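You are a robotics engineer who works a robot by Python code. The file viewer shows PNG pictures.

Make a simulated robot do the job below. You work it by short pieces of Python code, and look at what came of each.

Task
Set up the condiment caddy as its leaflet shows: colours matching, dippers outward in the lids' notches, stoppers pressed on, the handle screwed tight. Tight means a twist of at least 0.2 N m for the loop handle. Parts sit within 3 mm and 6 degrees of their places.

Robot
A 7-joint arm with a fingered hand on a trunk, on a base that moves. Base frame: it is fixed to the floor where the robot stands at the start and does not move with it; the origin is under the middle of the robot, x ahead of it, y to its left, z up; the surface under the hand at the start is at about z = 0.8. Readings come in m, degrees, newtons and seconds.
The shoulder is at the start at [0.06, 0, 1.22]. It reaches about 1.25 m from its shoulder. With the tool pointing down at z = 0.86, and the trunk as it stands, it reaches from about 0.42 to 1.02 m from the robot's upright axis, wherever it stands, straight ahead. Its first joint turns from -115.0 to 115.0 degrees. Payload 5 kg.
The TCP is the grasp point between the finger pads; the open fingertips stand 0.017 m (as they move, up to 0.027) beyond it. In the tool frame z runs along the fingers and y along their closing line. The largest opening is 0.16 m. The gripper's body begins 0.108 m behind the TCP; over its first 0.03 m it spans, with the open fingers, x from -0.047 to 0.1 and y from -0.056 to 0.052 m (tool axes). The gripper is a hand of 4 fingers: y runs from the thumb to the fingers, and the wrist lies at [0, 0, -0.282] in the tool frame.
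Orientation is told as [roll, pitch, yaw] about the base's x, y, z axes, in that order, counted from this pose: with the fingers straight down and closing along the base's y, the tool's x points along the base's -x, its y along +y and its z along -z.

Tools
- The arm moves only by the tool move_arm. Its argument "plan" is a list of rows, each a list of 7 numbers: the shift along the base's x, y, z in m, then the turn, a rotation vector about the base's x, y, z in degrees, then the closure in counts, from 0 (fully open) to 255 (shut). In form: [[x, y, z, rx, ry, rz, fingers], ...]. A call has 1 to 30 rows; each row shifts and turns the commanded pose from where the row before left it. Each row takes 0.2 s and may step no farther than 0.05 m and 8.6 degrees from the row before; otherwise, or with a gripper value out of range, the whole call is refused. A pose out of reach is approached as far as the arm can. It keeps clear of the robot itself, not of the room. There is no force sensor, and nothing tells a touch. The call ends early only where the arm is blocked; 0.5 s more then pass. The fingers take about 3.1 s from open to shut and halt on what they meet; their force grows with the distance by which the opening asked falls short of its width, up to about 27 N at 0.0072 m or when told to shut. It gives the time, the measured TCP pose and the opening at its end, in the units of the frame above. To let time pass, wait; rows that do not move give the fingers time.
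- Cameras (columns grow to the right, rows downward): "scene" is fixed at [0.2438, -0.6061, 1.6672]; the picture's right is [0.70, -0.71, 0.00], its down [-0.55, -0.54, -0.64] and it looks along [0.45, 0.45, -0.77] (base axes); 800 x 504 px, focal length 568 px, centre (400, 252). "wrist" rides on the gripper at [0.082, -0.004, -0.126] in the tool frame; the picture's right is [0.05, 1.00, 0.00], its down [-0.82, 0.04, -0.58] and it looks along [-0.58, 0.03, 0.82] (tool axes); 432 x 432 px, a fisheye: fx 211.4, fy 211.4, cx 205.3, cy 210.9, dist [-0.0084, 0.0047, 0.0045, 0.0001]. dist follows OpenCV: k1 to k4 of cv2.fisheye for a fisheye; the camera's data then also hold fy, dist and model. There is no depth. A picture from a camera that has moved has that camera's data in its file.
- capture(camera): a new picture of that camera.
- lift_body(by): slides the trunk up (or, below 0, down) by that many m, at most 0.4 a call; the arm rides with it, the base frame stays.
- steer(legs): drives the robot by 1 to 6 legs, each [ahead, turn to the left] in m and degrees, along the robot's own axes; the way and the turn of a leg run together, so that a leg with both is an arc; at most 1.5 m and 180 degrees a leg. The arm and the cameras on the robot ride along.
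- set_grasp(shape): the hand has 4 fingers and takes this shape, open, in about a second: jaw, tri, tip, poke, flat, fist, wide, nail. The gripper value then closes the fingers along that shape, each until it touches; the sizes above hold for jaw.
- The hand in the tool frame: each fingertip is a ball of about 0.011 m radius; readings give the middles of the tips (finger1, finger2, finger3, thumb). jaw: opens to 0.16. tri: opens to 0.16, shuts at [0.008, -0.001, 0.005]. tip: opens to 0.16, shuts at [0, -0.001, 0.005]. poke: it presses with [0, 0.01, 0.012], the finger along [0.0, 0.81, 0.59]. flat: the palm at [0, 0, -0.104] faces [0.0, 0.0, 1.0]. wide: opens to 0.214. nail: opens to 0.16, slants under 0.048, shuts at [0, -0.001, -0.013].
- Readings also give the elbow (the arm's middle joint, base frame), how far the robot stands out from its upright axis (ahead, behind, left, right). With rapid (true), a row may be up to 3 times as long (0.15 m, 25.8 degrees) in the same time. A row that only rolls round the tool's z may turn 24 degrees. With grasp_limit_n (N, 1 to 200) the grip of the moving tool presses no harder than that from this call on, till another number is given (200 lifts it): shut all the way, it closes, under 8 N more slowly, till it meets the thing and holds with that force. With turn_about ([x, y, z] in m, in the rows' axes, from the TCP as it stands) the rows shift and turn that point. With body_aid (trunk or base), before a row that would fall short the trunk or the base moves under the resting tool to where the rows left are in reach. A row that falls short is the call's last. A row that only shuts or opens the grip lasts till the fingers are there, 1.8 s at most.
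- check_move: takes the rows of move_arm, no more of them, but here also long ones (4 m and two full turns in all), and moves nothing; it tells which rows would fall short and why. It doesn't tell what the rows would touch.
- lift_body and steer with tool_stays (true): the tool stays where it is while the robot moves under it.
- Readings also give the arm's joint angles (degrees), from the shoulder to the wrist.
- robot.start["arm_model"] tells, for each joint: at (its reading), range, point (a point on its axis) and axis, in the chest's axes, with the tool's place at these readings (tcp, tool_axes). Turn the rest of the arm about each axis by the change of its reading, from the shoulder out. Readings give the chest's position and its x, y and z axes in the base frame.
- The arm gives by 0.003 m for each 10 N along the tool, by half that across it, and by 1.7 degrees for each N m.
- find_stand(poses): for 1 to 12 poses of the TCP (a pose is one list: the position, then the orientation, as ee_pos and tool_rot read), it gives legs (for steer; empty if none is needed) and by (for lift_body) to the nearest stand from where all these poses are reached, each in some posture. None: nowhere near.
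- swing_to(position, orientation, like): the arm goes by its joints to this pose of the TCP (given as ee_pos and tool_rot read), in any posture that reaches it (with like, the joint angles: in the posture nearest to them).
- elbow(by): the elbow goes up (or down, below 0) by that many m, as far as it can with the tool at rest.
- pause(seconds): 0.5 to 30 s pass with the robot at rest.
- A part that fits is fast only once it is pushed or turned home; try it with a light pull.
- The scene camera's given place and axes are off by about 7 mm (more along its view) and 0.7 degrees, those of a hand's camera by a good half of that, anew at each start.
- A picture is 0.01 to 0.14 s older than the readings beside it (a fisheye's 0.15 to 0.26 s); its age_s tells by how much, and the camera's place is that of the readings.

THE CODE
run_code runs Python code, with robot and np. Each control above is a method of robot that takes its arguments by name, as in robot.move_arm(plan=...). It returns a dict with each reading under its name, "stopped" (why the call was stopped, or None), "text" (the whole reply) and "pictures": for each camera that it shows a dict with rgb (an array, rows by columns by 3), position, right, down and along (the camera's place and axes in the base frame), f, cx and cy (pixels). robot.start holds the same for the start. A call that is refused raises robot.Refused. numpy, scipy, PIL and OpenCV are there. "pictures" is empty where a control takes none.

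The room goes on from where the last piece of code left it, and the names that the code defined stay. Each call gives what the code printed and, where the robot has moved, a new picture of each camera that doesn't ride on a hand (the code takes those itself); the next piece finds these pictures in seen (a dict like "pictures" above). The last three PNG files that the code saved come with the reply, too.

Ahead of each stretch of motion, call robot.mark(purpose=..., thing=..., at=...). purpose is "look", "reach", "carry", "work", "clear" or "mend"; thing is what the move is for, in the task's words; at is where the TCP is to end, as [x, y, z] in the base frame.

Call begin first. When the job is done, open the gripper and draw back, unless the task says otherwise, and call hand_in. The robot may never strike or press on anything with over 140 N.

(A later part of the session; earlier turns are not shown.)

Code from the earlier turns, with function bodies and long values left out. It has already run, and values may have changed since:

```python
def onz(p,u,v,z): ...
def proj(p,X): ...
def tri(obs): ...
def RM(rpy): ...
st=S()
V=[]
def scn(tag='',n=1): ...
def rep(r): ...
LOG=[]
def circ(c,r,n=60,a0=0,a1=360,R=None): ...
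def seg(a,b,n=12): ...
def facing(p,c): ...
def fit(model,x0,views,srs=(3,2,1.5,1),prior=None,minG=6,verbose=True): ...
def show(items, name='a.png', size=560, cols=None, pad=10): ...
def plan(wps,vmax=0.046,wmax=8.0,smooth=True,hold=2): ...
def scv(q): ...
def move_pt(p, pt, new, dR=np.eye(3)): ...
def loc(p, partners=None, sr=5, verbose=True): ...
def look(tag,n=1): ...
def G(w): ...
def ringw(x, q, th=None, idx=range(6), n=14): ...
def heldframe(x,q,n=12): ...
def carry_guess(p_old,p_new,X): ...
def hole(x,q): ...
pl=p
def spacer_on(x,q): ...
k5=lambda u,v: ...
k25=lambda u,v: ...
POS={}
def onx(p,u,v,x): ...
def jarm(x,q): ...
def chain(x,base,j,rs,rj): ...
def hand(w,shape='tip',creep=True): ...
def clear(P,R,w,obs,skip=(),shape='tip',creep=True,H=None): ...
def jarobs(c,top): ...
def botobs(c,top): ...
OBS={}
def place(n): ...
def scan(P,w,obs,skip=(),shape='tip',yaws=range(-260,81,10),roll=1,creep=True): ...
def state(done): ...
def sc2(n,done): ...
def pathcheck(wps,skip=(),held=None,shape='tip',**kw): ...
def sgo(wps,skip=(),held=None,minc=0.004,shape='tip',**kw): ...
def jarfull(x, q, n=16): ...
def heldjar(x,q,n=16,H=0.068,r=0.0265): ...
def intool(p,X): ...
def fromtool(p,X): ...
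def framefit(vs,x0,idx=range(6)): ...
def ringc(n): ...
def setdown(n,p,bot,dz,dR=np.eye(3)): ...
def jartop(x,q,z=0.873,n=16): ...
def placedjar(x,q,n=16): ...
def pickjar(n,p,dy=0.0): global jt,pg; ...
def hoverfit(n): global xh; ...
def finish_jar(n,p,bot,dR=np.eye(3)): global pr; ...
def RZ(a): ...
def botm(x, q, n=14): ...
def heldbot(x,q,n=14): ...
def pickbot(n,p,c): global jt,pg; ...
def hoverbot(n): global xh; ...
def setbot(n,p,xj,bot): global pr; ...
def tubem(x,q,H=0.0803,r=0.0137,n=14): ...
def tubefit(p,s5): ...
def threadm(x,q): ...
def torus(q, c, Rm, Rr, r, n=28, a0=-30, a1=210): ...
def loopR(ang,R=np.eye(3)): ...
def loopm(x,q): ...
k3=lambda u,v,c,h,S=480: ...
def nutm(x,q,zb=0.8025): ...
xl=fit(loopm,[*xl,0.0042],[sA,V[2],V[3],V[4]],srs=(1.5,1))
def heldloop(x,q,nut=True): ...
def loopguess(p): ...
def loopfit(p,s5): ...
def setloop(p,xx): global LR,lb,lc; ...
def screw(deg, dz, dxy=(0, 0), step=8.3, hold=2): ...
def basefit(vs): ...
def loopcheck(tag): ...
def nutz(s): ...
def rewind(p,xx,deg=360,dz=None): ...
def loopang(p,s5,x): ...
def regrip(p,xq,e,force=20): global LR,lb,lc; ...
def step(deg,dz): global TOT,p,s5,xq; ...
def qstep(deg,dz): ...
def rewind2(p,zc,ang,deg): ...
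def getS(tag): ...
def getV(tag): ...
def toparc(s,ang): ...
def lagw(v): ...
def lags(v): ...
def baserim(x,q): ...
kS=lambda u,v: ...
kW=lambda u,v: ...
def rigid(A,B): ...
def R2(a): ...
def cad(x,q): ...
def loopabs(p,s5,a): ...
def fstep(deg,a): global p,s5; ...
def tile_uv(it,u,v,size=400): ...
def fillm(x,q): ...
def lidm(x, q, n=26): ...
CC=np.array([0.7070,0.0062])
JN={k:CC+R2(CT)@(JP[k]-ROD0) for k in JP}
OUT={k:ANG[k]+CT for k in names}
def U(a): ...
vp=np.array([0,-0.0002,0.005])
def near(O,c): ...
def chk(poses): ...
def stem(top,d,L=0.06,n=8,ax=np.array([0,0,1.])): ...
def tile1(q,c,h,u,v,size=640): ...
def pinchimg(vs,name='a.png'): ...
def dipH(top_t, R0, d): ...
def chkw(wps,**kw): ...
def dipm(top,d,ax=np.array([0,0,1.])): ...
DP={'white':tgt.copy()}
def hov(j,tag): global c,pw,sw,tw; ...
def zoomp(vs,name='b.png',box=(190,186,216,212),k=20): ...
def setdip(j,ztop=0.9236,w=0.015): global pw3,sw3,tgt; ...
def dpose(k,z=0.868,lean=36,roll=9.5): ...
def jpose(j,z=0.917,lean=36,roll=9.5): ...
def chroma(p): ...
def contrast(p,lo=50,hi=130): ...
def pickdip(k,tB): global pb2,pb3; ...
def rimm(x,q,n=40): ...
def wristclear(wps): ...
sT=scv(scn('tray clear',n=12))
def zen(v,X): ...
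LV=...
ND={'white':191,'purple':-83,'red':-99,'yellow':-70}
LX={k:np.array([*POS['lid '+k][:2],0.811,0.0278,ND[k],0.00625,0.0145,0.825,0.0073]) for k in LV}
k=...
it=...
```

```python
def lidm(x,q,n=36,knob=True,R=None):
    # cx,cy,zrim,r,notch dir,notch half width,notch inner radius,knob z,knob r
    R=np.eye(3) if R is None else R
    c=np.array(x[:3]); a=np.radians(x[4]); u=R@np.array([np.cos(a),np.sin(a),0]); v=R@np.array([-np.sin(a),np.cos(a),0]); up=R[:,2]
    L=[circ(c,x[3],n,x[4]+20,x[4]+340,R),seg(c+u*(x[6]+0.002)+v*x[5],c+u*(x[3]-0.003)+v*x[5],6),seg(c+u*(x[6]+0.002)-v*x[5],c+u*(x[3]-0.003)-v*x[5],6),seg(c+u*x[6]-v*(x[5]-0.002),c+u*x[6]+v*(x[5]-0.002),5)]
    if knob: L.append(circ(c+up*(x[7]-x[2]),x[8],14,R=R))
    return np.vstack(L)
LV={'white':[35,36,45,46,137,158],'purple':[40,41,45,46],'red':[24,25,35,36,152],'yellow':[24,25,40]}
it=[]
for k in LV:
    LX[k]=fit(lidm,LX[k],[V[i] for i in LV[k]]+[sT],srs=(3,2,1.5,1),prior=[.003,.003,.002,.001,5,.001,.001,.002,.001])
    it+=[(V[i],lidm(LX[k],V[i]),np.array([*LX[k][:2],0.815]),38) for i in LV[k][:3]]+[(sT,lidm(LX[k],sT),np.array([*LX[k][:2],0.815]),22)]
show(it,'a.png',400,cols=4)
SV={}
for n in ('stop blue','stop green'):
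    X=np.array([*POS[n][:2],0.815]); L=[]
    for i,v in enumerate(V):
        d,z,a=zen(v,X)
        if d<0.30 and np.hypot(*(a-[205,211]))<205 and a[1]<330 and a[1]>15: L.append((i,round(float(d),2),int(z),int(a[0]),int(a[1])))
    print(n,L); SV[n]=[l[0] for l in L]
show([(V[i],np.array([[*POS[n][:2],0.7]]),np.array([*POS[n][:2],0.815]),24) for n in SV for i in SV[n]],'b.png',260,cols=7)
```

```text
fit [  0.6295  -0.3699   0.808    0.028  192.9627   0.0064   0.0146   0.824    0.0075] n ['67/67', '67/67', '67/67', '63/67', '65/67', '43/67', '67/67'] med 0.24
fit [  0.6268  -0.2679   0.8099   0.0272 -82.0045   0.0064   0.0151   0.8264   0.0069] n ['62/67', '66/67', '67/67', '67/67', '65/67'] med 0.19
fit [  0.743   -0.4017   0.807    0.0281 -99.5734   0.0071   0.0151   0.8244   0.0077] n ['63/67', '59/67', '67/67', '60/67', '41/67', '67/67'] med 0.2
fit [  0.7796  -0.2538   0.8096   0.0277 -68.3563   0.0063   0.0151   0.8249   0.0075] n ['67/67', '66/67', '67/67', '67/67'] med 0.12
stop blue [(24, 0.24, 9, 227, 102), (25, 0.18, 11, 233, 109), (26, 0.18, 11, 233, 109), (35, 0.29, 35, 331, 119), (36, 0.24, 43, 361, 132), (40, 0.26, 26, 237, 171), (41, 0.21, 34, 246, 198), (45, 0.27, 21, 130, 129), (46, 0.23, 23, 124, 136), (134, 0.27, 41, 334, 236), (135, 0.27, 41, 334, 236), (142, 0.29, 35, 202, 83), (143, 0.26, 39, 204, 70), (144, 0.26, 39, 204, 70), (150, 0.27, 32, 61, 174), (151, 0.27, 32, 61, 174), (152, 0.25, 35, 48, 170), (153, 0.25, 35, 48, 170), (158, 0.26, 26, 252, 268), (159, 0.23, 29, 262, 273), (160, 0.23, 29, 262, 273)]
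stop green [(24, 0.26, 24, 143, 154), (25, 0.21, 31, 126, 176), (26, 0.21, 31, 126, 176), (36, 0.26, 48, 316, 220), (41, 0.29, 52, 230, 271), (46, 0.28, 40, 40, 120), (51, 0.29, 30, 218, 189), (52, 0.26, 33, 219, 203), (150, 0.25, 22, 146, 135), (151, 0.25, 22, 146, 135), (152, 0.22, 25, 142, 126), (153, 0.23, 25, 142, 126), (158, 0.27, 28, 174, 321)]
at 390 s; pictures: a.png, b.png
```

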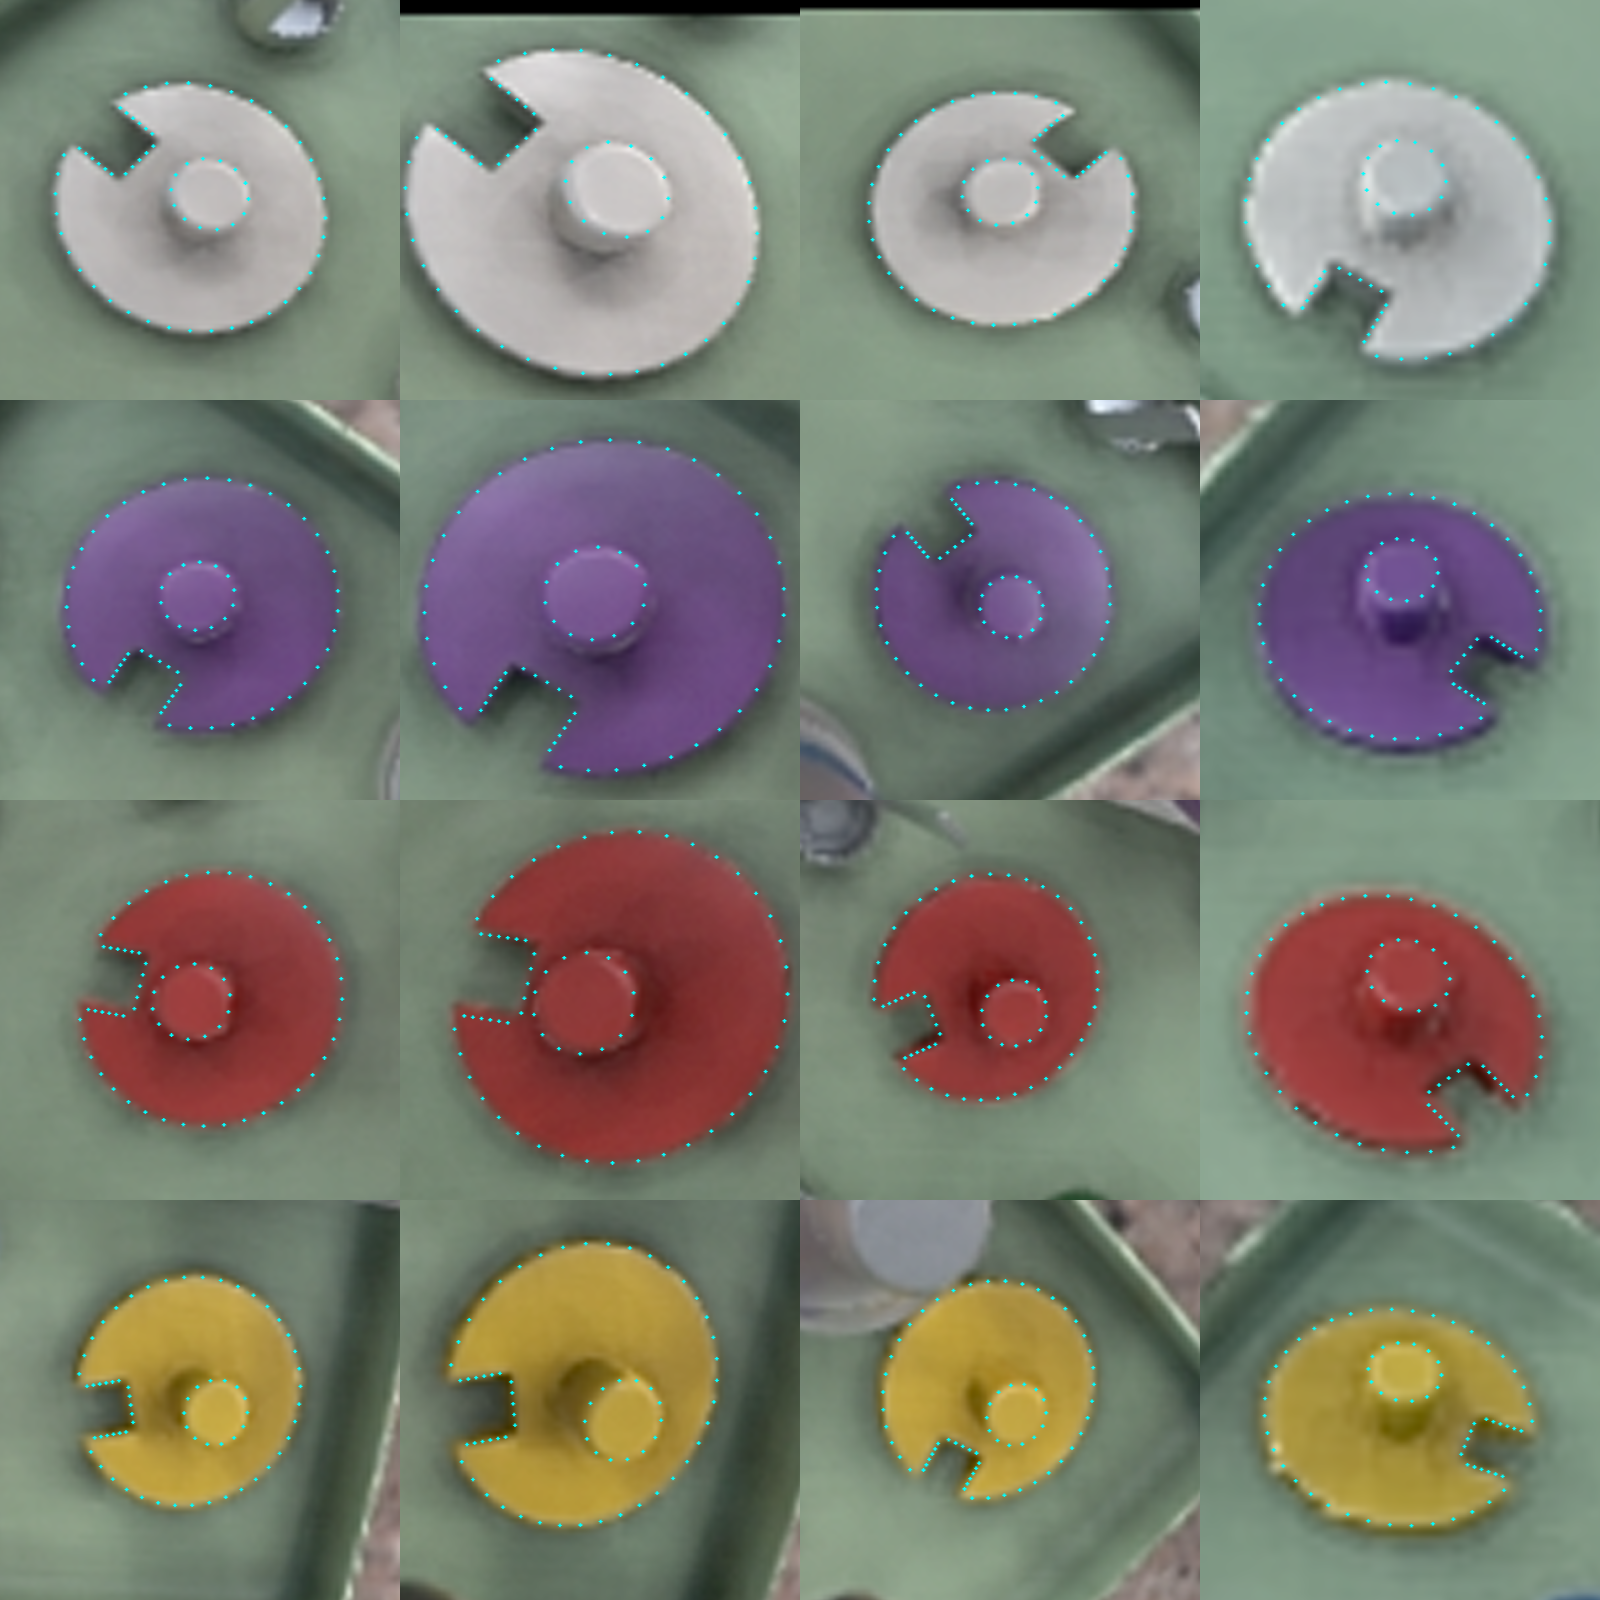

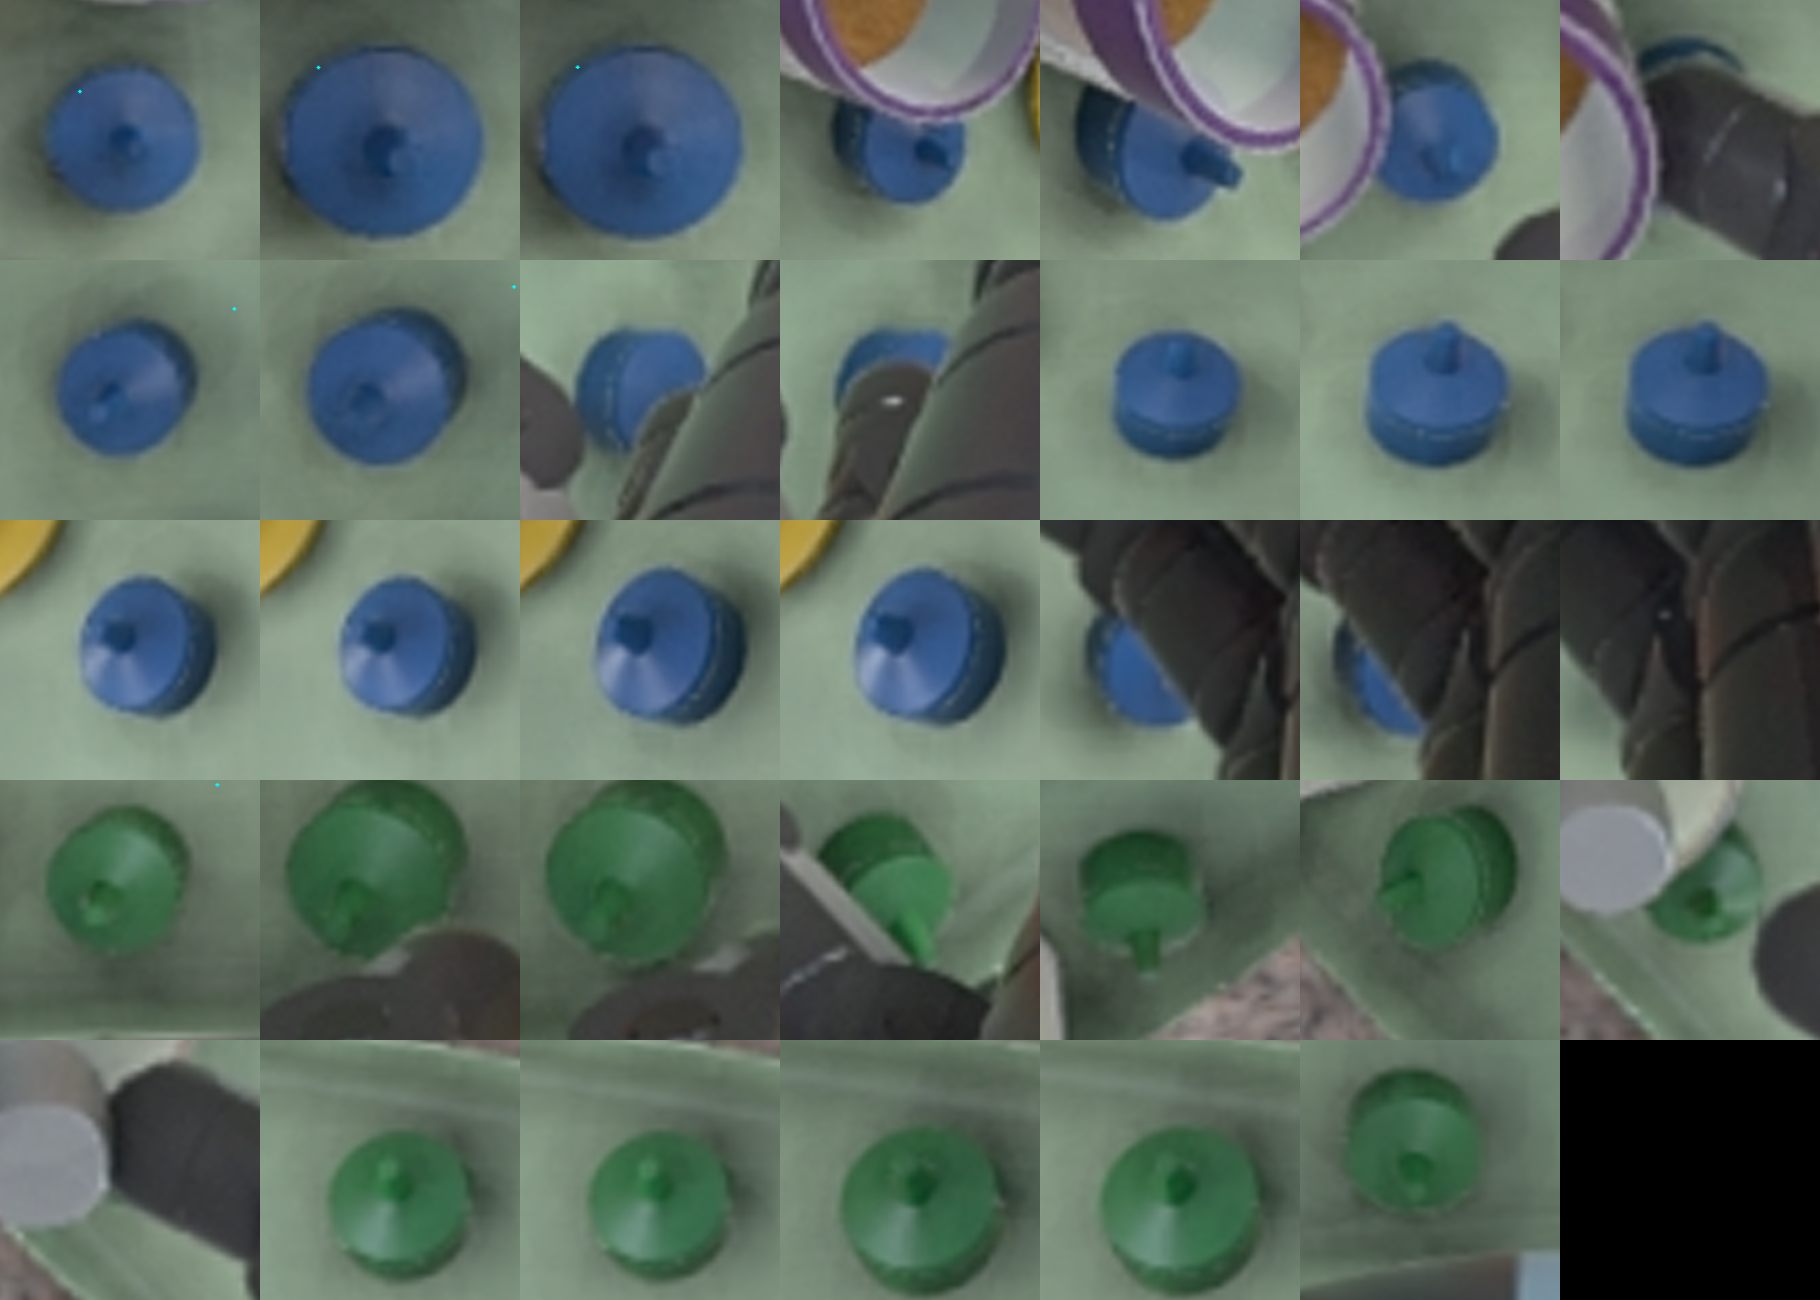

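```python
for k in LX:
    OBS['lid '+k]=[(LX[k][0],LX[k][1],0.029,0.8105),(LX[k][0],LX[k][1],0.008,0.8255)]
ND={k:float(LX[k][4]) for k in LX}
O2=dict(OBS)
for k in LX: O2['on '+k]=[(JN[k][0],JN[k][1],0.008,0.906)]
for k in ('yellow','purple','red','white'):
    print(k,'OUT',OUT[k],'turn',round((OUT[k]-ND[k]+180)%360-180,1))
    for rel in list(range(-220,-139,10))+list(range(-40,41,10)):
        y=OUT[k]+rel; R=RM([4.5,0,y]); res=[]
        for w,dz in ((0.013,0),(0.026,0),(0.026,0.03),(0.013,0.05)):
            P=np.array([*JN[k],0.9015+dz])-R@vp; res.append(clear(P,R,w,near(O2,P),skip=(k,'on '+k)))
        b=min(res); yp=ND[k]+rel; Rp=RM([4.5,0,yp]); Pp=np.array([*LX[k][:2],0.822])-Rp@vp; cp=clear(Pp,Rp,0.03,near(OBS,Pp),skip=('lid '+k,))
        if b[0]>0.003: print('  rel',rel,'yaw',round(y),[float(round(r[0]*1e3,1)) for r in res],b[1],'| pick yaw',round(yp),round(cp[0]*1e3,1),cp[1])
print(st.last['text'])
```

```text
yellow OUT -14.85 turn 53.5
  rel -210 yaw -225 [3.2, 6.8, 7.5, 17.4] thumb-dip yellow | pick yaw -278 20.5 spare-lid purple
  rel -180 yaw -195 [3.1, 3.1, 16.1, 22.4] spare-bluebot | pick yaw -248 20.9 spare-lid purple
  rel -170 yaw -185 [9.8, 10.9, 14.9, 22.4] finger-dip yellow | pick yaw -238 14.6 spare-stop blue
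  rel -160 yaw -175 [7.2, 11.1, 12.0, 20.9] finger-dip yellow | pick yaw -228 6.1 spare-stop blue
  rel -150 yaw -165 [4.5, 8.0, 9.1, 19.5] finger-dip yellow | pick yaw -218 2.3 spare-stop blue
  rel -30 yaw -45 [4.5, 4.5, 9.1, 19.5] finger-dip yellow | pick yaw -98 8.3 spare-leaflet
  rel -20 yaw -35 [5.7, 5.7, 12.0, 20.9] body-loop | pick yaw -88 -7.9 spare-leaflet
  rel 10 yaw -5 [3.6, 3.6, 12.2, 20.8] spare-dip purple | pick yaw -58 -9.3 spare-leaflet
  rel 20 yaw 5 [5.5, 5.5, 10.5, 19.3] spare-loop | pick yaw -48 -10.5 spare-leaflet
purple OUT 45.15 turn 127.2
  rel -200 yaw -155 [6.0, 9.9, 10.5, 19.3] thumb-dip purple | pick yaw -282 59.0 thumb-lid white
  rel -190 yaw -145 [3.3, 3.3, 12.0, 20.8] spare-dip yellow | pick yaw -272 63.6 thumb-lid white
  rel -160 yaw -115 [7.2, 8.0, 12.0, 20.9] finger-dip purple | pick yaw -242 43.0 spare-lid white
  rel -150 yaw -105 [4.5, 6.7, 9.1, 18.8] finger-dip purple | pick yaw -232 28.2 spare-lid white
  rel -30 yaw 15 [4.5, 4.5, 9.1, 19.5] finger-dip purple | pick yaw -112 18.8 spare-stop blue
  rel -20 yaw 25 [5.7, 5.7, 12.0, 20.9] body-loop | pick yaw -102 13.2 spare-stop blue
  rel -10 yaw 35 [6.8, 6.8, 14.9, 22.4] body-loop | pick yaw -92 13.9 spare-stop blue
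  rel 0 yaw 45 [3.8, 3.8, 16.1, 22.4] spare-greenbot | pick yaw -82 22.5 spare-stop blue
  rel 20 yaw 65 [3.8, 3.8, 10.5, 19.3] spare-greenbot | pick yaw -62 22.3 spare-lid yellow
  rel 30 yaw 75 [3.2, 3.8, 7.5, 17.8] thumb-dip purple | pick yaw -52 29.0 spare-lid yellow
red OUT 165.15 turn -95.3
  rel -210 yaw -45 [3.2, 6.8, 7.5, 17.8] thumb-dip red | pick yaw -310 4.4 spare-lid white
  rel -180 yaw -15 [4.0, 4.0, 16.1, 22.4] spare-greenbot | pick yaw -280 9.5 spare-lid white
  rel -170 yaw -5 [9.8, 12.0, 14.9, 22.4] finger-dip red | pick yaw -270 1.3 spare-lid white
  rel -160 yaw 5 [7.2, 11.1, 12.0, 20.9] finger-dip red | pick yaw -260 6.7 spare-lid white
  rel -150 yaw 15 [4.5, 8.0, 9.1, 19.5] finger-dip red | pick yaw -250 12.0 spare-lid white
  rel -30 yaw 135 [4.5, 4.5, 9.1, 19.5] finger-dip red | pick yaw -130 5.3 spare-stop green
  rel -20 yaw 145 [5.7, 5.7, 12.0, 20.9] body-loop | pick yaw -120 -4.7 spare-stop green
  rel 10 yaw 175 [4.8, 4.8, 12.8, 20.8] spare-dip white | pick yaw -90 -0.5 spare-stop green
  rel 20 yaw 185 [4.5, 4.5, 9.8, 19.3] spare-loop | pick yaw -80 -5.9 spare-stop green
white OUT 225.15 turn 32.2
  rel -200 yaw 25 [6.0, 8.7, 10.7, 20.1] thumb-dip white | pick yaw -7 -1.0 spare-lid purple
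  rel -160 yaw 65 [7.2, 8.7, 12.3, 21.7] finger-dip white | pick yaw 33 6.8 spare-lid purple
  rel -150 yaw 75 [4.5, 7.3, 9.4, 19.4] finger-dip white | pick yaw 43 13.2 spare-lid purple
  rel -30 yaw 195 [4.5, 4.5, 9.4, 20.3] finger-dip white | pick yaw 163 34.1 thumb-lid purple
  rel -20 yaw 205 [5.7, 5.7, 12.3, 21.7] body-loop | pick yaw 173 32.3 thumb-lid purple
  rel -10 yaw 215 [6.8, 6.8, 15.1, 23.2] body-loop | pick yaw 183 31.9 thumb-lid purple
  rel 0 yaw 225 [3.5, 3.5, 16.3, 23.2] spare-bluebot | pick yaw 193 32.7 thumb-lid purple
  rel 20 yaw 245 [3.2, 3.2, 10.7, 20.1] spare-bluebot | pick yaw 213 17.4 spare-lid red
  rel 30 yaw 255 [3.2, 4.2, 7.7, 18.6] thumb-dip white | pick yaw 223 9.7 spare-lid red
time_s: 389.7
ee_pos: [0.6233, 0.0318, 0.9211]
tool_rot: [8.9, 36.0, 75.8]
grip_width: 0.014
shape: jaw
fingertips: [[0.0295, 0.0172, 0.0064], [-0.0006, 0.0178, 0.0069], [-0.0304, 0.0175, 0.0062], [0.0004, -0.0204, 0.0031]]
joint angles: [-48.3, 49.7, -37.3, 116.4, 2.7, 48.4, -150.1]
elbow: [0.4475, 0.2814, 1.5172]
joints allow a turn about the tool's z of: [280.0, -80.0]
trunk travel left (down, up): [-0.575, 0.415]
robot x, y, heading: [0.095, -0.0005, -0.3]
stands out: [0.671, 0.31, 0.373, 0.35]
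chest position: [0.0979, -0.0004, 1.2207]
chest axes: [[1.0, -0.0017, -0.0001], [0.0017, 1.0, -0.0002], [0.0001, 0.0002, 1.0]]
at 390 s; pictures: none, as the robot has not moved
```

```python
seenl=set()
for L in LOG:
    if L[3]=='tip':
        t=np.array(L[7]); key=(round(L[2]),round(L[6],3),round(t[0,1],2))
        if key not in seenl: seenl.add(key); print(round(L[2]),L[6],t[0,1:],t[2,1:],'f2',t[1,1:],'th',t[3,1:])
for u,v in ((381,343),(470,252),(610,333),(528,457)): print(onz(sT,u,v,0.818))
def lpose(xy,yaw,z,roll=4): R=RM([roll,0,yaw]); return np.array([xy[0],xy[1],z])-R@vp,R
up=(st.p+[0,0,0.03],st.R)
def seqchk(poses):
    # split big turns so that the way round is kept
    out=[];last=None
    for (xy,yaw,z) in poses:
        if last is not None and abs(yaw-last[1])>120:
            for f in (1/3,2/3): out.append(lpose(np.array(last[0])[:2]*(1-f)+np.array(xy)[:2]*f,last[1]+(yaw-last[1])*f,1.0))
        out.append(lpose(xy,yaw,z)); last=(xy,yaw)
    chk([up]+out)
seqchk([((0.58,-0.1),60,1.0),(LX['white'],33,0.822),(JN['white'],65,0.9015),(LX['red'],98,0.822),(JN['red'],3,0.9015)])
seqchk([((0.58,-0.1),60,1.0),(JN['red'],3,0.9015),(LX['yellow'],-233,0.822),(JN['yellow'],-180,0.9015),(LX['purple'],-242,0.822),(JN['purple'],-115,0.9015)])
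```

```text
100 0.1061 [ 0.1234 -0.0129] [ 0.1234 -0.0132] f2 [0.0618 0.007 ] th [-0.0647  0.0047]
170 0.0554 [ 0.122  -0.0123] [ 0.1224 -0.0118] f2 [0.0359 0.0062] th [-0.0421  0.0036]
185 0.0445 [ 0.1253 -0.0148] [ 0.117  -0.0071] f2 [0.0326 0.0064] th [-0.0351  0.0044]
190 0.0402 [ 0.123  -0.0122] [ 0.122  -0.0127] f2 [0.031  0.0058] th [-0.0334  0.0034]
255 0.0224 [ 0.108  -0.0015] [ 0.1092 -0.0038] f2 [0.0259 0.0067] th [-0.0187  0.0042]
255 0.0213 [ 0.1076 -0.0009] [0.095  0.0038] f2 [0.0259 0.0067] th [-0.0174  0.004 ]
180 0.048 [ 0.1253 -0.0146] [ 0.1239 -0.0141] f2 [0.0352 0.0054] th [-0.0373  0.0053]
180 0.0471 [ 0.1234 -0.0137] [ 0.1245 -0.0147] f2 [0.0341 0.0055] th [-0.0377  0.0044]
83 0.1063 [ 0.1234 -0.0137] [ 0.1245 -0.0147] f2 [0.0641 0.0064] th [-0.066   0.0051]
255 0.0861 [ 0.1225 -0.0118] [ 0.1235 -0.0138] f2 [0.0529 0.0057] th [-0.0562  0.0044]
255 0.0818 [0.0995 0.0019] [0.1016 0.0022] f2 [0.0507 0.0058] th [-0.0547  0.004 ]
255 0.081 [0.0982 0.0026] [0.0998 0.0025] f2 [0.0507 0.0058] th [-0.0547  0.004 ]
83 0.1079 [ 0.124  -0.0152] [ 0.12  -0.011] f2 [0.0645 0.0071] th [-0.0672  0.0038]
147 0.0674 [ 0.1254 -0.0144] [ 0.122  -0.0124] f2 [0.0444 0.0053] th [-0.0472  0.0039]
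255 0.0469 [ 0.1123 -0.0055] [ 0.1097 -0.0024] f2 [0.0346 0.0067] th [-0.0362  0.0039]
255 0.0469 [0.0972 0.0034] [0.104 0.001] f2 [0.0346 0.0067] th [-0.0362  0.0039]
147 0.0675 [ 0.1248 -0.0147] [ 0.1237 -0.0135] f2 [0.0433 0.0061] th [-0.046   0.0041]
255 0.048 [ 0.1099 -0.0035] [ 0.1115 -0.0035] f2 [0.0341 0.0065] th [-0.0357  0.0034]
255 0.048 [0.0941 0.0035] [0.0954 0.0047] f2 [0.0341 0.0065] th [-0.0357  0.0034]
255 0.0477 [0.0978 0.0038] [0.0946 0.0044] f2 [0.0338 0.0054] th [-0.036  0.004]
255 0.0473 [0.0948 0.0039] [0.0945 0.0049] f2 [0.0331 0.0063] th [-0.0368  0.0034]
191 0.0389 [ 0.1234 -0.0138] [ 0.1208 -0.0121] f2 [0.0311 0.0071] th [-0.033   0.0048]
255 0.0169 [0.1029 0.0019] [0.0977 0.0032] f2 [0.0182 0.0058] th [-0.0199  0.0037]
191 0.0391 [ 0.1254 -0.0153] [ 0.1219 -0.0128] f2 [0.0296 0.0065] th [-0.0333  0.0045]
255 0.0182 [ 0.115  -0.0069] [ 0.109  -0.0007] f2 [0.018  0.0054] th [-0.0209  0.0039]
255 0.0182 [0.0953 0.0032] [0.1011 0.0027] f2 [0.018  0.0054] th [-0.0209  0.0039]
191 0.0412 [ 0.1231 -0.0142] [ 0.1245 -0.0143] f2 [0.0314 0.0056] th [-0.0326  0.0045]
255 0.023 [ 0.1094 -0.005 ] [ 0.1096 -0.0031] f2 [0.0216 0.0055] th [-0.0221  0.0042]
255 0.023 [0.0954 0.0045] [0.1004 0.0033] f2 [0.0216 0.0055] th [-0.0221  0.0042]
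185 0.0438 [ 0.1236 -0.0141] [ 0.1191 -0.0109] f2 [0.0321 0.0061] th [-0.0353  0.0045]
134 0.0751 [ 0.1243 -0.015 ] [ 0.1249 -0.0156] f2 [0.0483 0.0062] th [-0.0501  0.0033]
255 0.0545 [ 0.1128 -0.0047] [ 0.1125 -0.0053] f2 [0.0368 0.0064] th [-0.0387  0.0036]
255 0.054 [0.0948 0.0036] [0.0948 0.0043] f2 [0.0368 0.0064] th [-0.0387  0.0036]
255 0.0531 [0.0948 0.0036] [0.0948 0.0043] f2 [0.0368 0.0064] th [-0.0387  0.0036]
255 0.0523 [0.0948 0.0036] [0.0948 0.0043] f2 [0.0368 0.0064] th [-0.0379  0.0044]
131 0.0775 [ 0.1204 -0.0116] [ 0.1214 -0.0107] f2 [0.049  0.0067] th [-0.052   0.0036]
147 0.0668 [ 0.1222 -0.0128] [ 0.1234 -0.014 ] f2 [0.0432 0.0054] th [-0.0472  0.0042]
255 0.0534 [0.106  0.0002] [0.0951 0.0033] f2 [0.0371 0.0063] th [-0.0385  0.0052]
131 0.078 [ 0.124  -0.0133] [ 0.1247 -0.014 ] f2 [0.05  0.006] th [-0.0522  0.0034]
147 0.0641 [ 0.1233 -0.0128] [ 0.1218 -0.0124] f2 [0.0395 0.0065] th [-0.0455  0.0044]
255 0.0541 [0.0964 0.0033] [0.0963 0.0041] f2 [0.0382 0.0062] th [-0.0382  0.0038]
255 0.0539 [ 0.1191 -0.0098] [ 0.1179 -0.0093] f2 [0.0373 0.0058] th [-0.0403  0.0041]
147 0.0694 [ 0.1243 -0.0148] [ 0.119  -0.0112] f2 [0.0437 0.0056] th [-0.0474  0.0031]
255 0.0534 [0.0976 0.0041] [0.104  0.0013] f2 [0.0375 0.0061] th [-0.0384  0.0034]
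255 0.0139 [0.0944 0.0046] [0.1049 0.0016] f2 [ 0.0018 -0.0013] th [-0.0162  0.0011]
255 0.0059 [0.0944 0.0046] [0.1049 0.0016] f2 [0.0031 0.0011] th [-0.0143  0.003 ]
124 0.0813 [ 0.1242 -0.014 ] [ 0.1226 -0.011 ] f2 [0.0509 0.0058] th [-0.0528  0.0043]
194 0.0372 [ 0.1226 -0.0132] [ 0.1208 -0.0104] f2 [0.0282 0.0059] th [-0.0314  0.0039]
194 0.038 [ 0.1254 -0.014 ] [ 0.1245 -0.0152] f2 [0.0293 0.0061] th [-0.0314  0.0039]
194 0.0392 [ 0.1254 -0.014 ] [ 0.1257 -0.0152] f2 [0.0299 0.0054] th [-0.0333  0.0046]
194 0.0397 [ 0.1254 -0.014 ] [ 0.1257 -0.0152] f2 [0.0299 0.0054] th [-0.0315  0.0043]
194 0.0365 [ 0.1254 -0.014 ] [ 0.1257 -0.0152] f2 [0.03  0.007] th [-0.0319  0.0056]
143 0.0695 [ 0.1254 -0.014 ] [ 0.1257 -0.0152] f2 [0.0453 0.0062] th [-0.048  0.004]
230 0.016 [ 0.1254 -0.014 ] [ 0.1257 -0.0152] f2 [0.0182 0.0071] th [-0.021   0.0036]
255 0.0004 [ 0.1105 -0.0043] [ 0.1104 -0.0039] f2 [0.0094 0.0059] th [-0.0116  0.0035]
255 0.0004 [0.0943 0.0047] [0.0943 0.0046] f2 [0.0094 0.0059] th [-0.0116  0.0035]
230 0.0171 [ 0.1187 -0.01  ] [ 0.1249 -0.0148] f2 [0.0191 0.0053] th [-0.0201  0.004 ]
[ 0.5687 -0.2269  0.818 ]
[ 0.8322 -0.2045  0.818 ]
[ 0.8639 -0.4978  0.818 ]
[ 0.5881 -0.5266  0.818 ]
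every row is in reach
every row is in reach
at 390 s; pictures: scene
```

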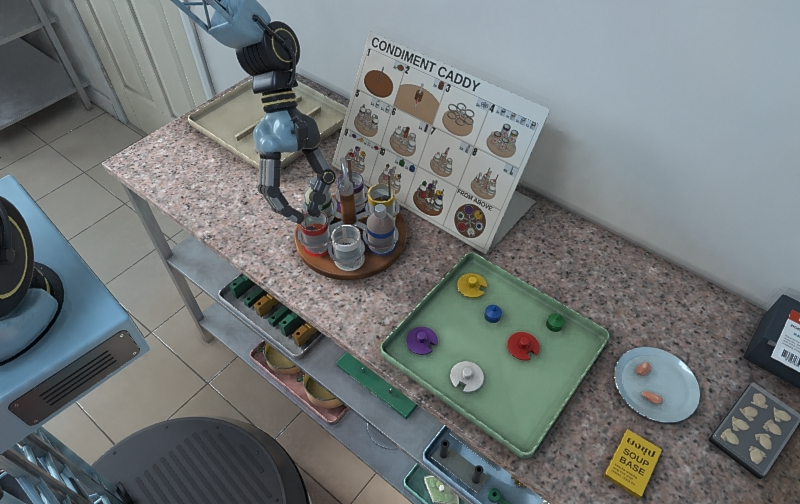

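```python
def stopm(x,q,n=20,R=None):
    # cx,cy,z shoulder,r,z bottom,z spout top, r spout
    c=np.array(x[:3]); f=facing(q,c); d,z,_=zen(q,c)
    L=[circ(c,x[3],n,f+95,f+265),circ(c,x[3],n//2,f-60,f+60),circ([c[0],c[1],x[4]],x[3],n,f-70,f+70)]
    return np.vstack(L)
SVs={'blue':[24,25,45,46,142,143,151,152],'green':[24,41,46,151,152,158]}
SX={}
it=[]
for k in SVs:
    x0=[*POS['stop '+k][:2],0.819,0.015,0.803]
    SX[k]=fit(stopm,x0,[V[i] for i in SVs[k]]+[sT],srs=(3,2,1.5,1),prior=[.003,.003,.003,.002,.002])
    for v in [V[i] for i in SVs[k][-3:]]+[V[36] if k=='blue' else V[41],sT]:
        ax=np.array([[*SX[k][:2],z,0,0,1] for z in (0.825,0.83,0.835,0.84)])
        it.append((v,np.vstack([stopm(SX[k],v),ax]),np.array([*SX[k][:2],0.818]),24 if v is not sT else 16))
show(it,'a.png',380,cols=5)
it=[]
for v,X in ((V[137],np.array([0.572,-0.228,0.815])),(V[143],np.array([0.572,-0.228,0.815])),(sT,np.array([0.572,-0.228,0.815])),(V[40],np.array([0.572,-0.228,0.815]))):
    it.append((v,np.array([X]),X,30))
show(it,'b.png',500,cols=4)
```

```text
fit [ 0.7566 -0.3231  0.8179  0.0147  0.802 ] n ['48/50', '43/50', '49/50', '49/50', '49/50', '48/50', '50/50', '50/50', '50/50'] med 0.23
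fit [ 0.8237 -0.4114  0.8165  0.0151  0.805 ] n ['17/50', '27/50', '33/50', '20/50', '23/50', '27/50', '30/50'] med 0.37
at 390 s; pictures: a.png, b.png
```

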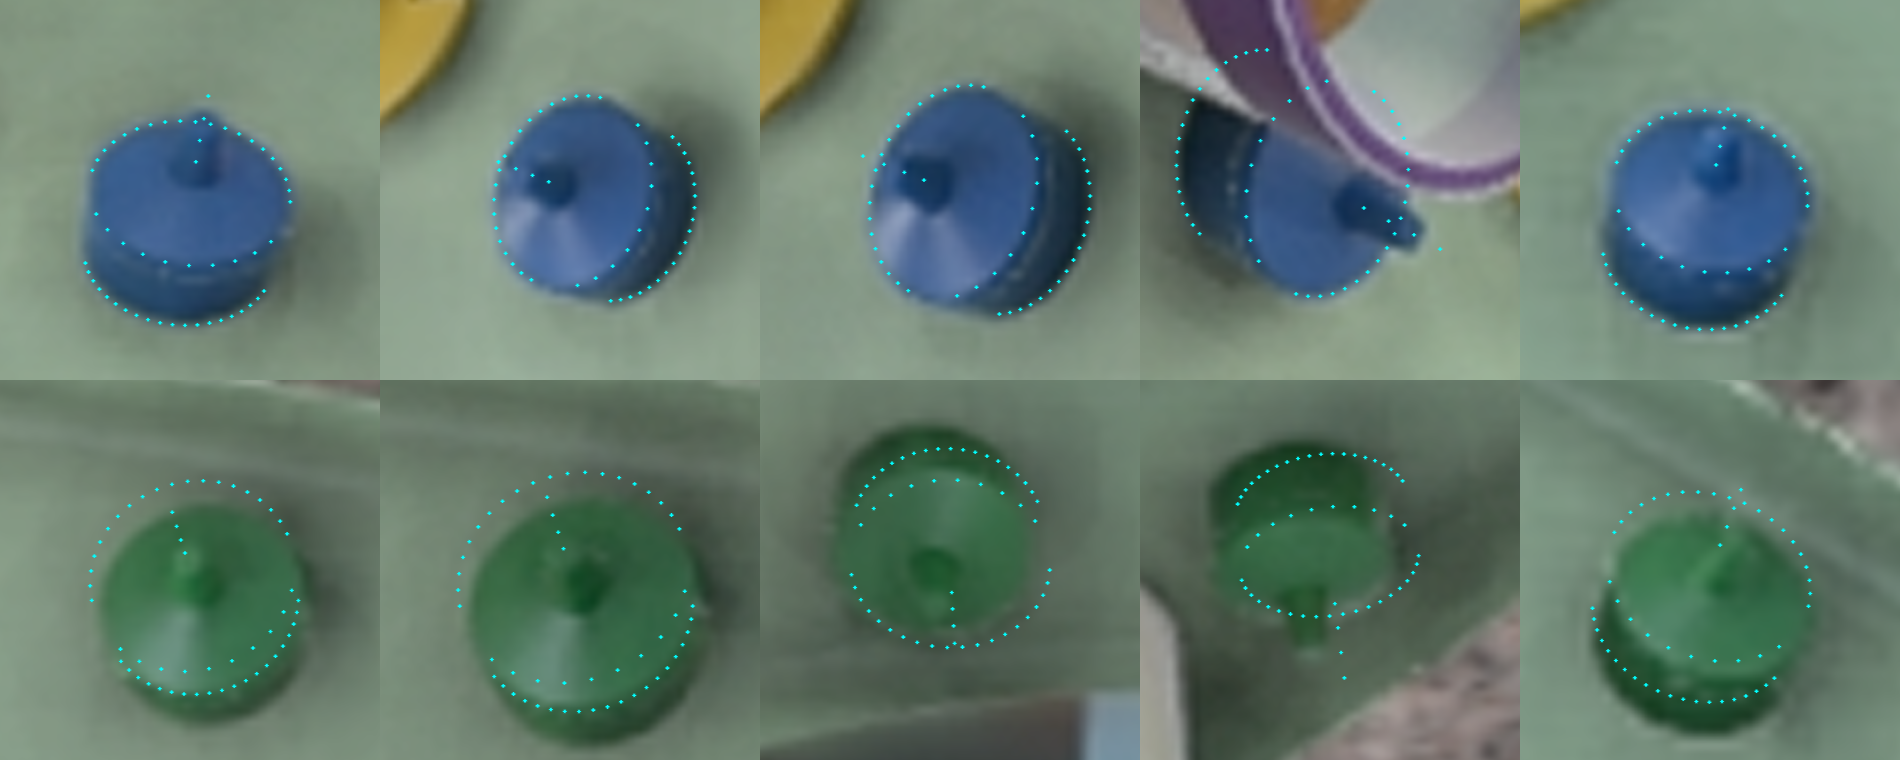

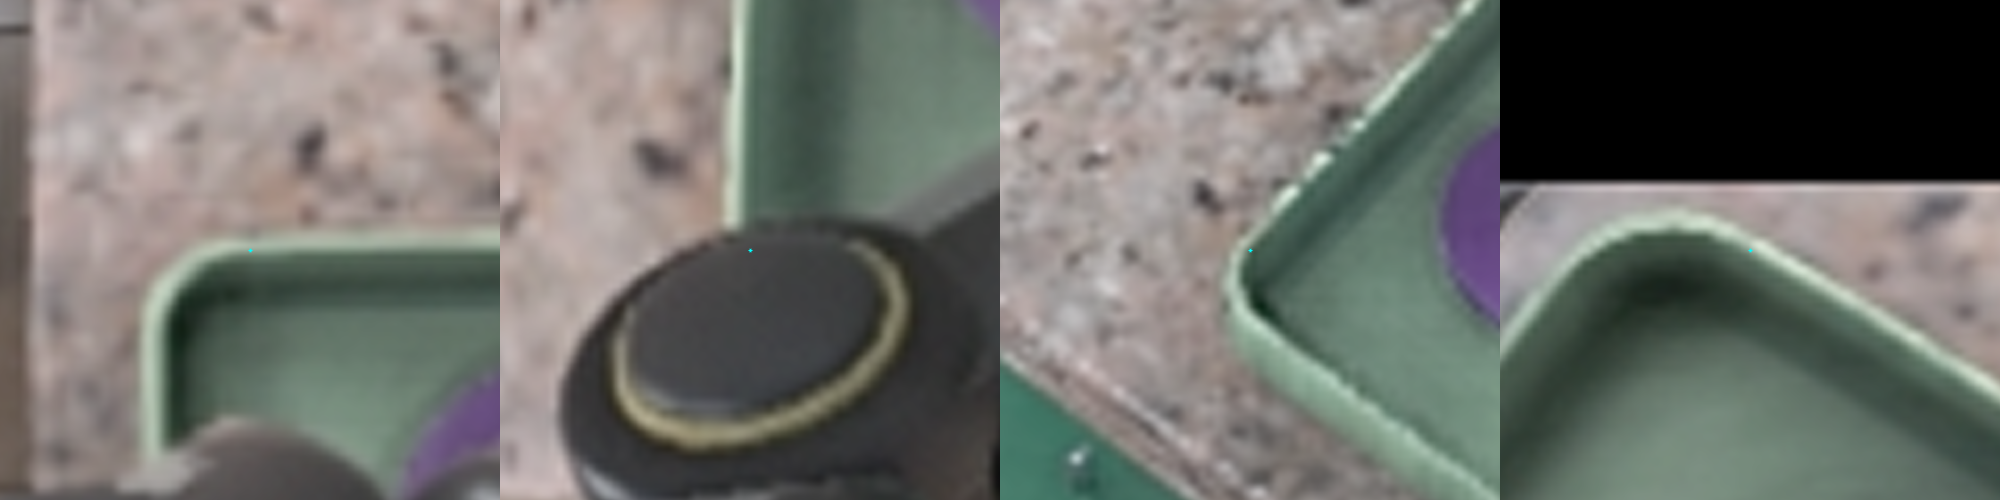

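```python
X=np.array([0.572,-0.228,0.815])
print(tri([(V[137],*tile1(V[137],X,30,178,268,500)),(sT,*tile1(sT,X,30,236,285,500)),(V[40],*tile1(V[40],X,30,165,224,500))]))
SX['green']=fit(stopm,[0.8205,-0.4145,0.8179,0.0147,0.802],[V[i] for i in SVs['green']]+[sT],srs=(3,2,1.5,1),prior=[.003,.003,.0005,.0003,.0005],minG=3)
show([(v,stopm(SX['green'],v),np.array([*SX['green'][:2],0.818]),24 if v is not sT else 16) for v in [V[24],V[151],V[158],V[41],sT]],'a.png',380,cols=5)
for k in SX: OBS['stop '+k]=[(SX[k][0],SX[k][1],0.015,0.820),(SX[k][0],SX[k][1],0.009,0.823),(SX[k][0],SX[k][1],0.0035,0.835)]
print([onz(sT,u,v,0.819) for u,v in ((400,368),(450,406),(500,443),(410,312),(450,270))])
for k,y in (('white',33),('red',98),('yellow',-233),('purple',-242)):
    P,R=lpose(LX[k],y,0.8222); print(k,clear(P,R,0.03,near(OBS,P),skip=('lid '+k,)),clear(P,R,0.03,near(OBS,P),skip=('lid '+k,),creep=False),[(P+R@np.array([x,0.095,0.004])).round(3) for x in (-.03,.03)])
```

```text
(array([ 0.5621, -0.2328,  0.8188]), [array([0.8, 0.1]), array([-0.6, -0. ]), array([-0.7,  0.2])])
fit [ 0.8202 -0.4143  0.8178  0.0146  0.8018] n ['50/50', '44/50', '49/50', '50/50', '50/50', '47/50', '50/50'] med 0.17
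[array([ 0.5575, -0.2845,  0.819 ]), array([ 0.566 , -0.3889,  0.819 ]), array([ 0.5749, -0.4833,  0.819 ]), array([ 0.6493, -0.2187,  0.819 ]), array([ 0.771 , -0.2066,  0.819 ])]
white (np.float64(0.006710513938715567), 'spare-lid purple') (np.float64(0.029780253350647753), 'spare-lid purple') [array([ 0.603, -0.274,  0.83 ]), array([ 0.553, -0.307,  0.83 ])]
red (np.float64(0.003853272510802381), 'spare-lid white') (np.float64(0.017015992088249693), 'spare-lid white') [array([ 0.645, -0.385,  0.83 ]), array([ 0.653, -0.445,  0.83 ])]
yellow (np.float64(0.01332084170962638), 'spare-stop blue') (np.float64(0.02309829213508713), 'finger-stop blue') [array([ 0.686, -0.287,  0.83 ]), array([ 0.722, -0.335,  0.83 ])]
purple (np.float64(0.0428207905824273), 'spare-lid white') (np.float64(0.05499961859420013), 'finger-lid white') [array([ 0.529, -0.286,  0.83 ]), array([ 0.557, -0.339,  0.83 ])]
at 390 s; pictures: a.png
```

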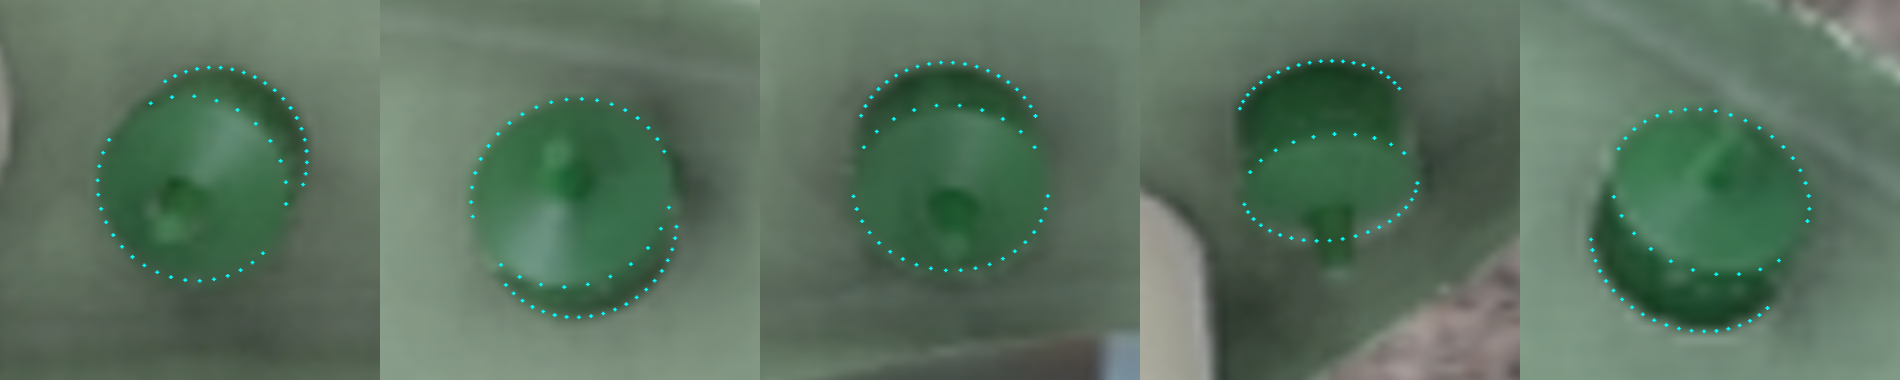

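```python
REL={'white':-160,'red':-164,'yellow':-165,'purple':-160}
def goG(wps,g,**kw):
    # path with the fingers sent to g at once
    rows,p,R,_=plan(wps,**{k:v for k,v in kw.items() if k in('hold','wmax','vmax')})
    for r_ in rows: r_[6]=float(g)
    for i in range(0,len(rows),30):
        r=robot.move_arm(plan=rows[i:i+30]); assert not r['stopped'],r['text']
    st.p,st.R,st.g=p,R,g; rep(r); print(r['fingertips']); return r
M=np.array([0.592,-0.15,0.975]); RMid=RM([6,14,52])
PH,RH=lpose(LX['white'],ND['white']+REL['white'],0.846)
w1=[(st.p+[0,0,0.028],None,None,0.02),(st.p+[-0.03,-0.012,0.05],RM([9,32,73]),None),(M,RMid,None)]
w2=[(PH+[-0.005,0.04,0.035],RM([4,2,36]),G(0.03),0.028),(PH+[0,0.002,0.001],RH,G(0.03),0.016)]
t=chkw(w1+w2); assert 'every' in t
print(clear(M,RMid,0.16,OBS,shape='tip'),clear(M,RMid,0.16,OBS,shape='jaw'))
robot.mark(purpose='clear',thing='dipper in the red jar',at=[float(x) for x in M])
sgo(w1,skip=('dip red',),shape='jaw',hold=0)
robot.mark(purpose='reach',thing='white lid',at=[float(x) for x in lpose(LX['white'],33,0.8222)[0]])
r=robot.set_grasp(shape='tip'); st.shape='tip'; st.g=0; rep(r)
pm,sm=look('mid to white lid',2)
pathcheck(w2)
goG(w2,G(0.03))
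def lidlook(k):
    global pl,sl,xl
    pl,sl=look(k+' lid hover',2)
    xl=fit(lidm,LX[k],[pl],srs=(2,1.5,1),prior=[.003,.003,1e-5,.0003,3,.0005,.0005,1e-5,.0005]); print('shift',((xl-LX[k])[:2]*1e3).round(1),(xl-LX[k])[4].round(1))
    show([(pl,lidm(xl,pl),xl[:3],48),(pl,lidm(xl,pl)[:1],xl[:3],48)],'a.png',640)
lidlook('white')
show([(v,np.vstack([dipm(DP[j]+[0,0,0.001],OUT[j]) for j in DP]),np.array([*CC,0.89]),h) for v,h in ((pm,85),(sl,60))],'b.png',800)
```

```text
23 every row is in reach
(np.float64(0.10082170888243672), 'spare-dip white') (np.float64(0.0986636932545553), 'spare-dip white')
min clearance (np.float64(0.0084), 'thumb-rod', array([0.621, 0.033, 0.924]))
t 392.0 ee [0.5935, -0.1512, 0.9747] [6.0, 14.1, 52.0] w 0.0141 err mm [ 1.5 -1.2 -0.3] stopped None
t 392.9 ee [0.5932, -0.151, 0.9749] [5.9, 14.2, 52.0] w 0.1602 err mm [ 1.2 -1.  -0.1] stopped None
loc n 741 med 0.05 vs reading mm [-0.4 -0.1  0.3] [ 0.11  0.19 -0.11] tcp [ 0.592  -0.1506  0.9743] vs cmd [ 0.  -0.6 -0.7] [-0.03  0.26 -0.04]
min clearance (np.float64(0.0148), 'thumb-lid white', array([ 0.63 , -0.368,  0.852]))
t 396.6 ee [0.6287, -0.3683, 0.8504] [4.0, 0.0, 32.7] w 0.0276 err mm [-0.8 -0.3 -1.6] stopped None
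[[0.03, 0.1228, -0.0128], [-0.0006, 0.0224, 0.0057], [-0.0299, 0.1208, -0.0121], [0.0005, -0.0271, 0.0037]]
loc n 49 med 0.06 vs reading mm [ 0.3 -2.1 -1. ] [-0.02  0.05  0.03] tcp [ 0.6293 -0.3704  0.8499] vs cmd [-0.3 -2.4 -2.1] [-0.06  0.05 -0.18]
fit [  0.6299  -0.3702   0.808    0.0281 192.6966   0.0063   0.0145   0.824    0.008 ] n ['52/67'] med 0.12
shift [ 0.4 -0.3] -0.3
at 397 s; pictures: scene, a.png, b.png
```

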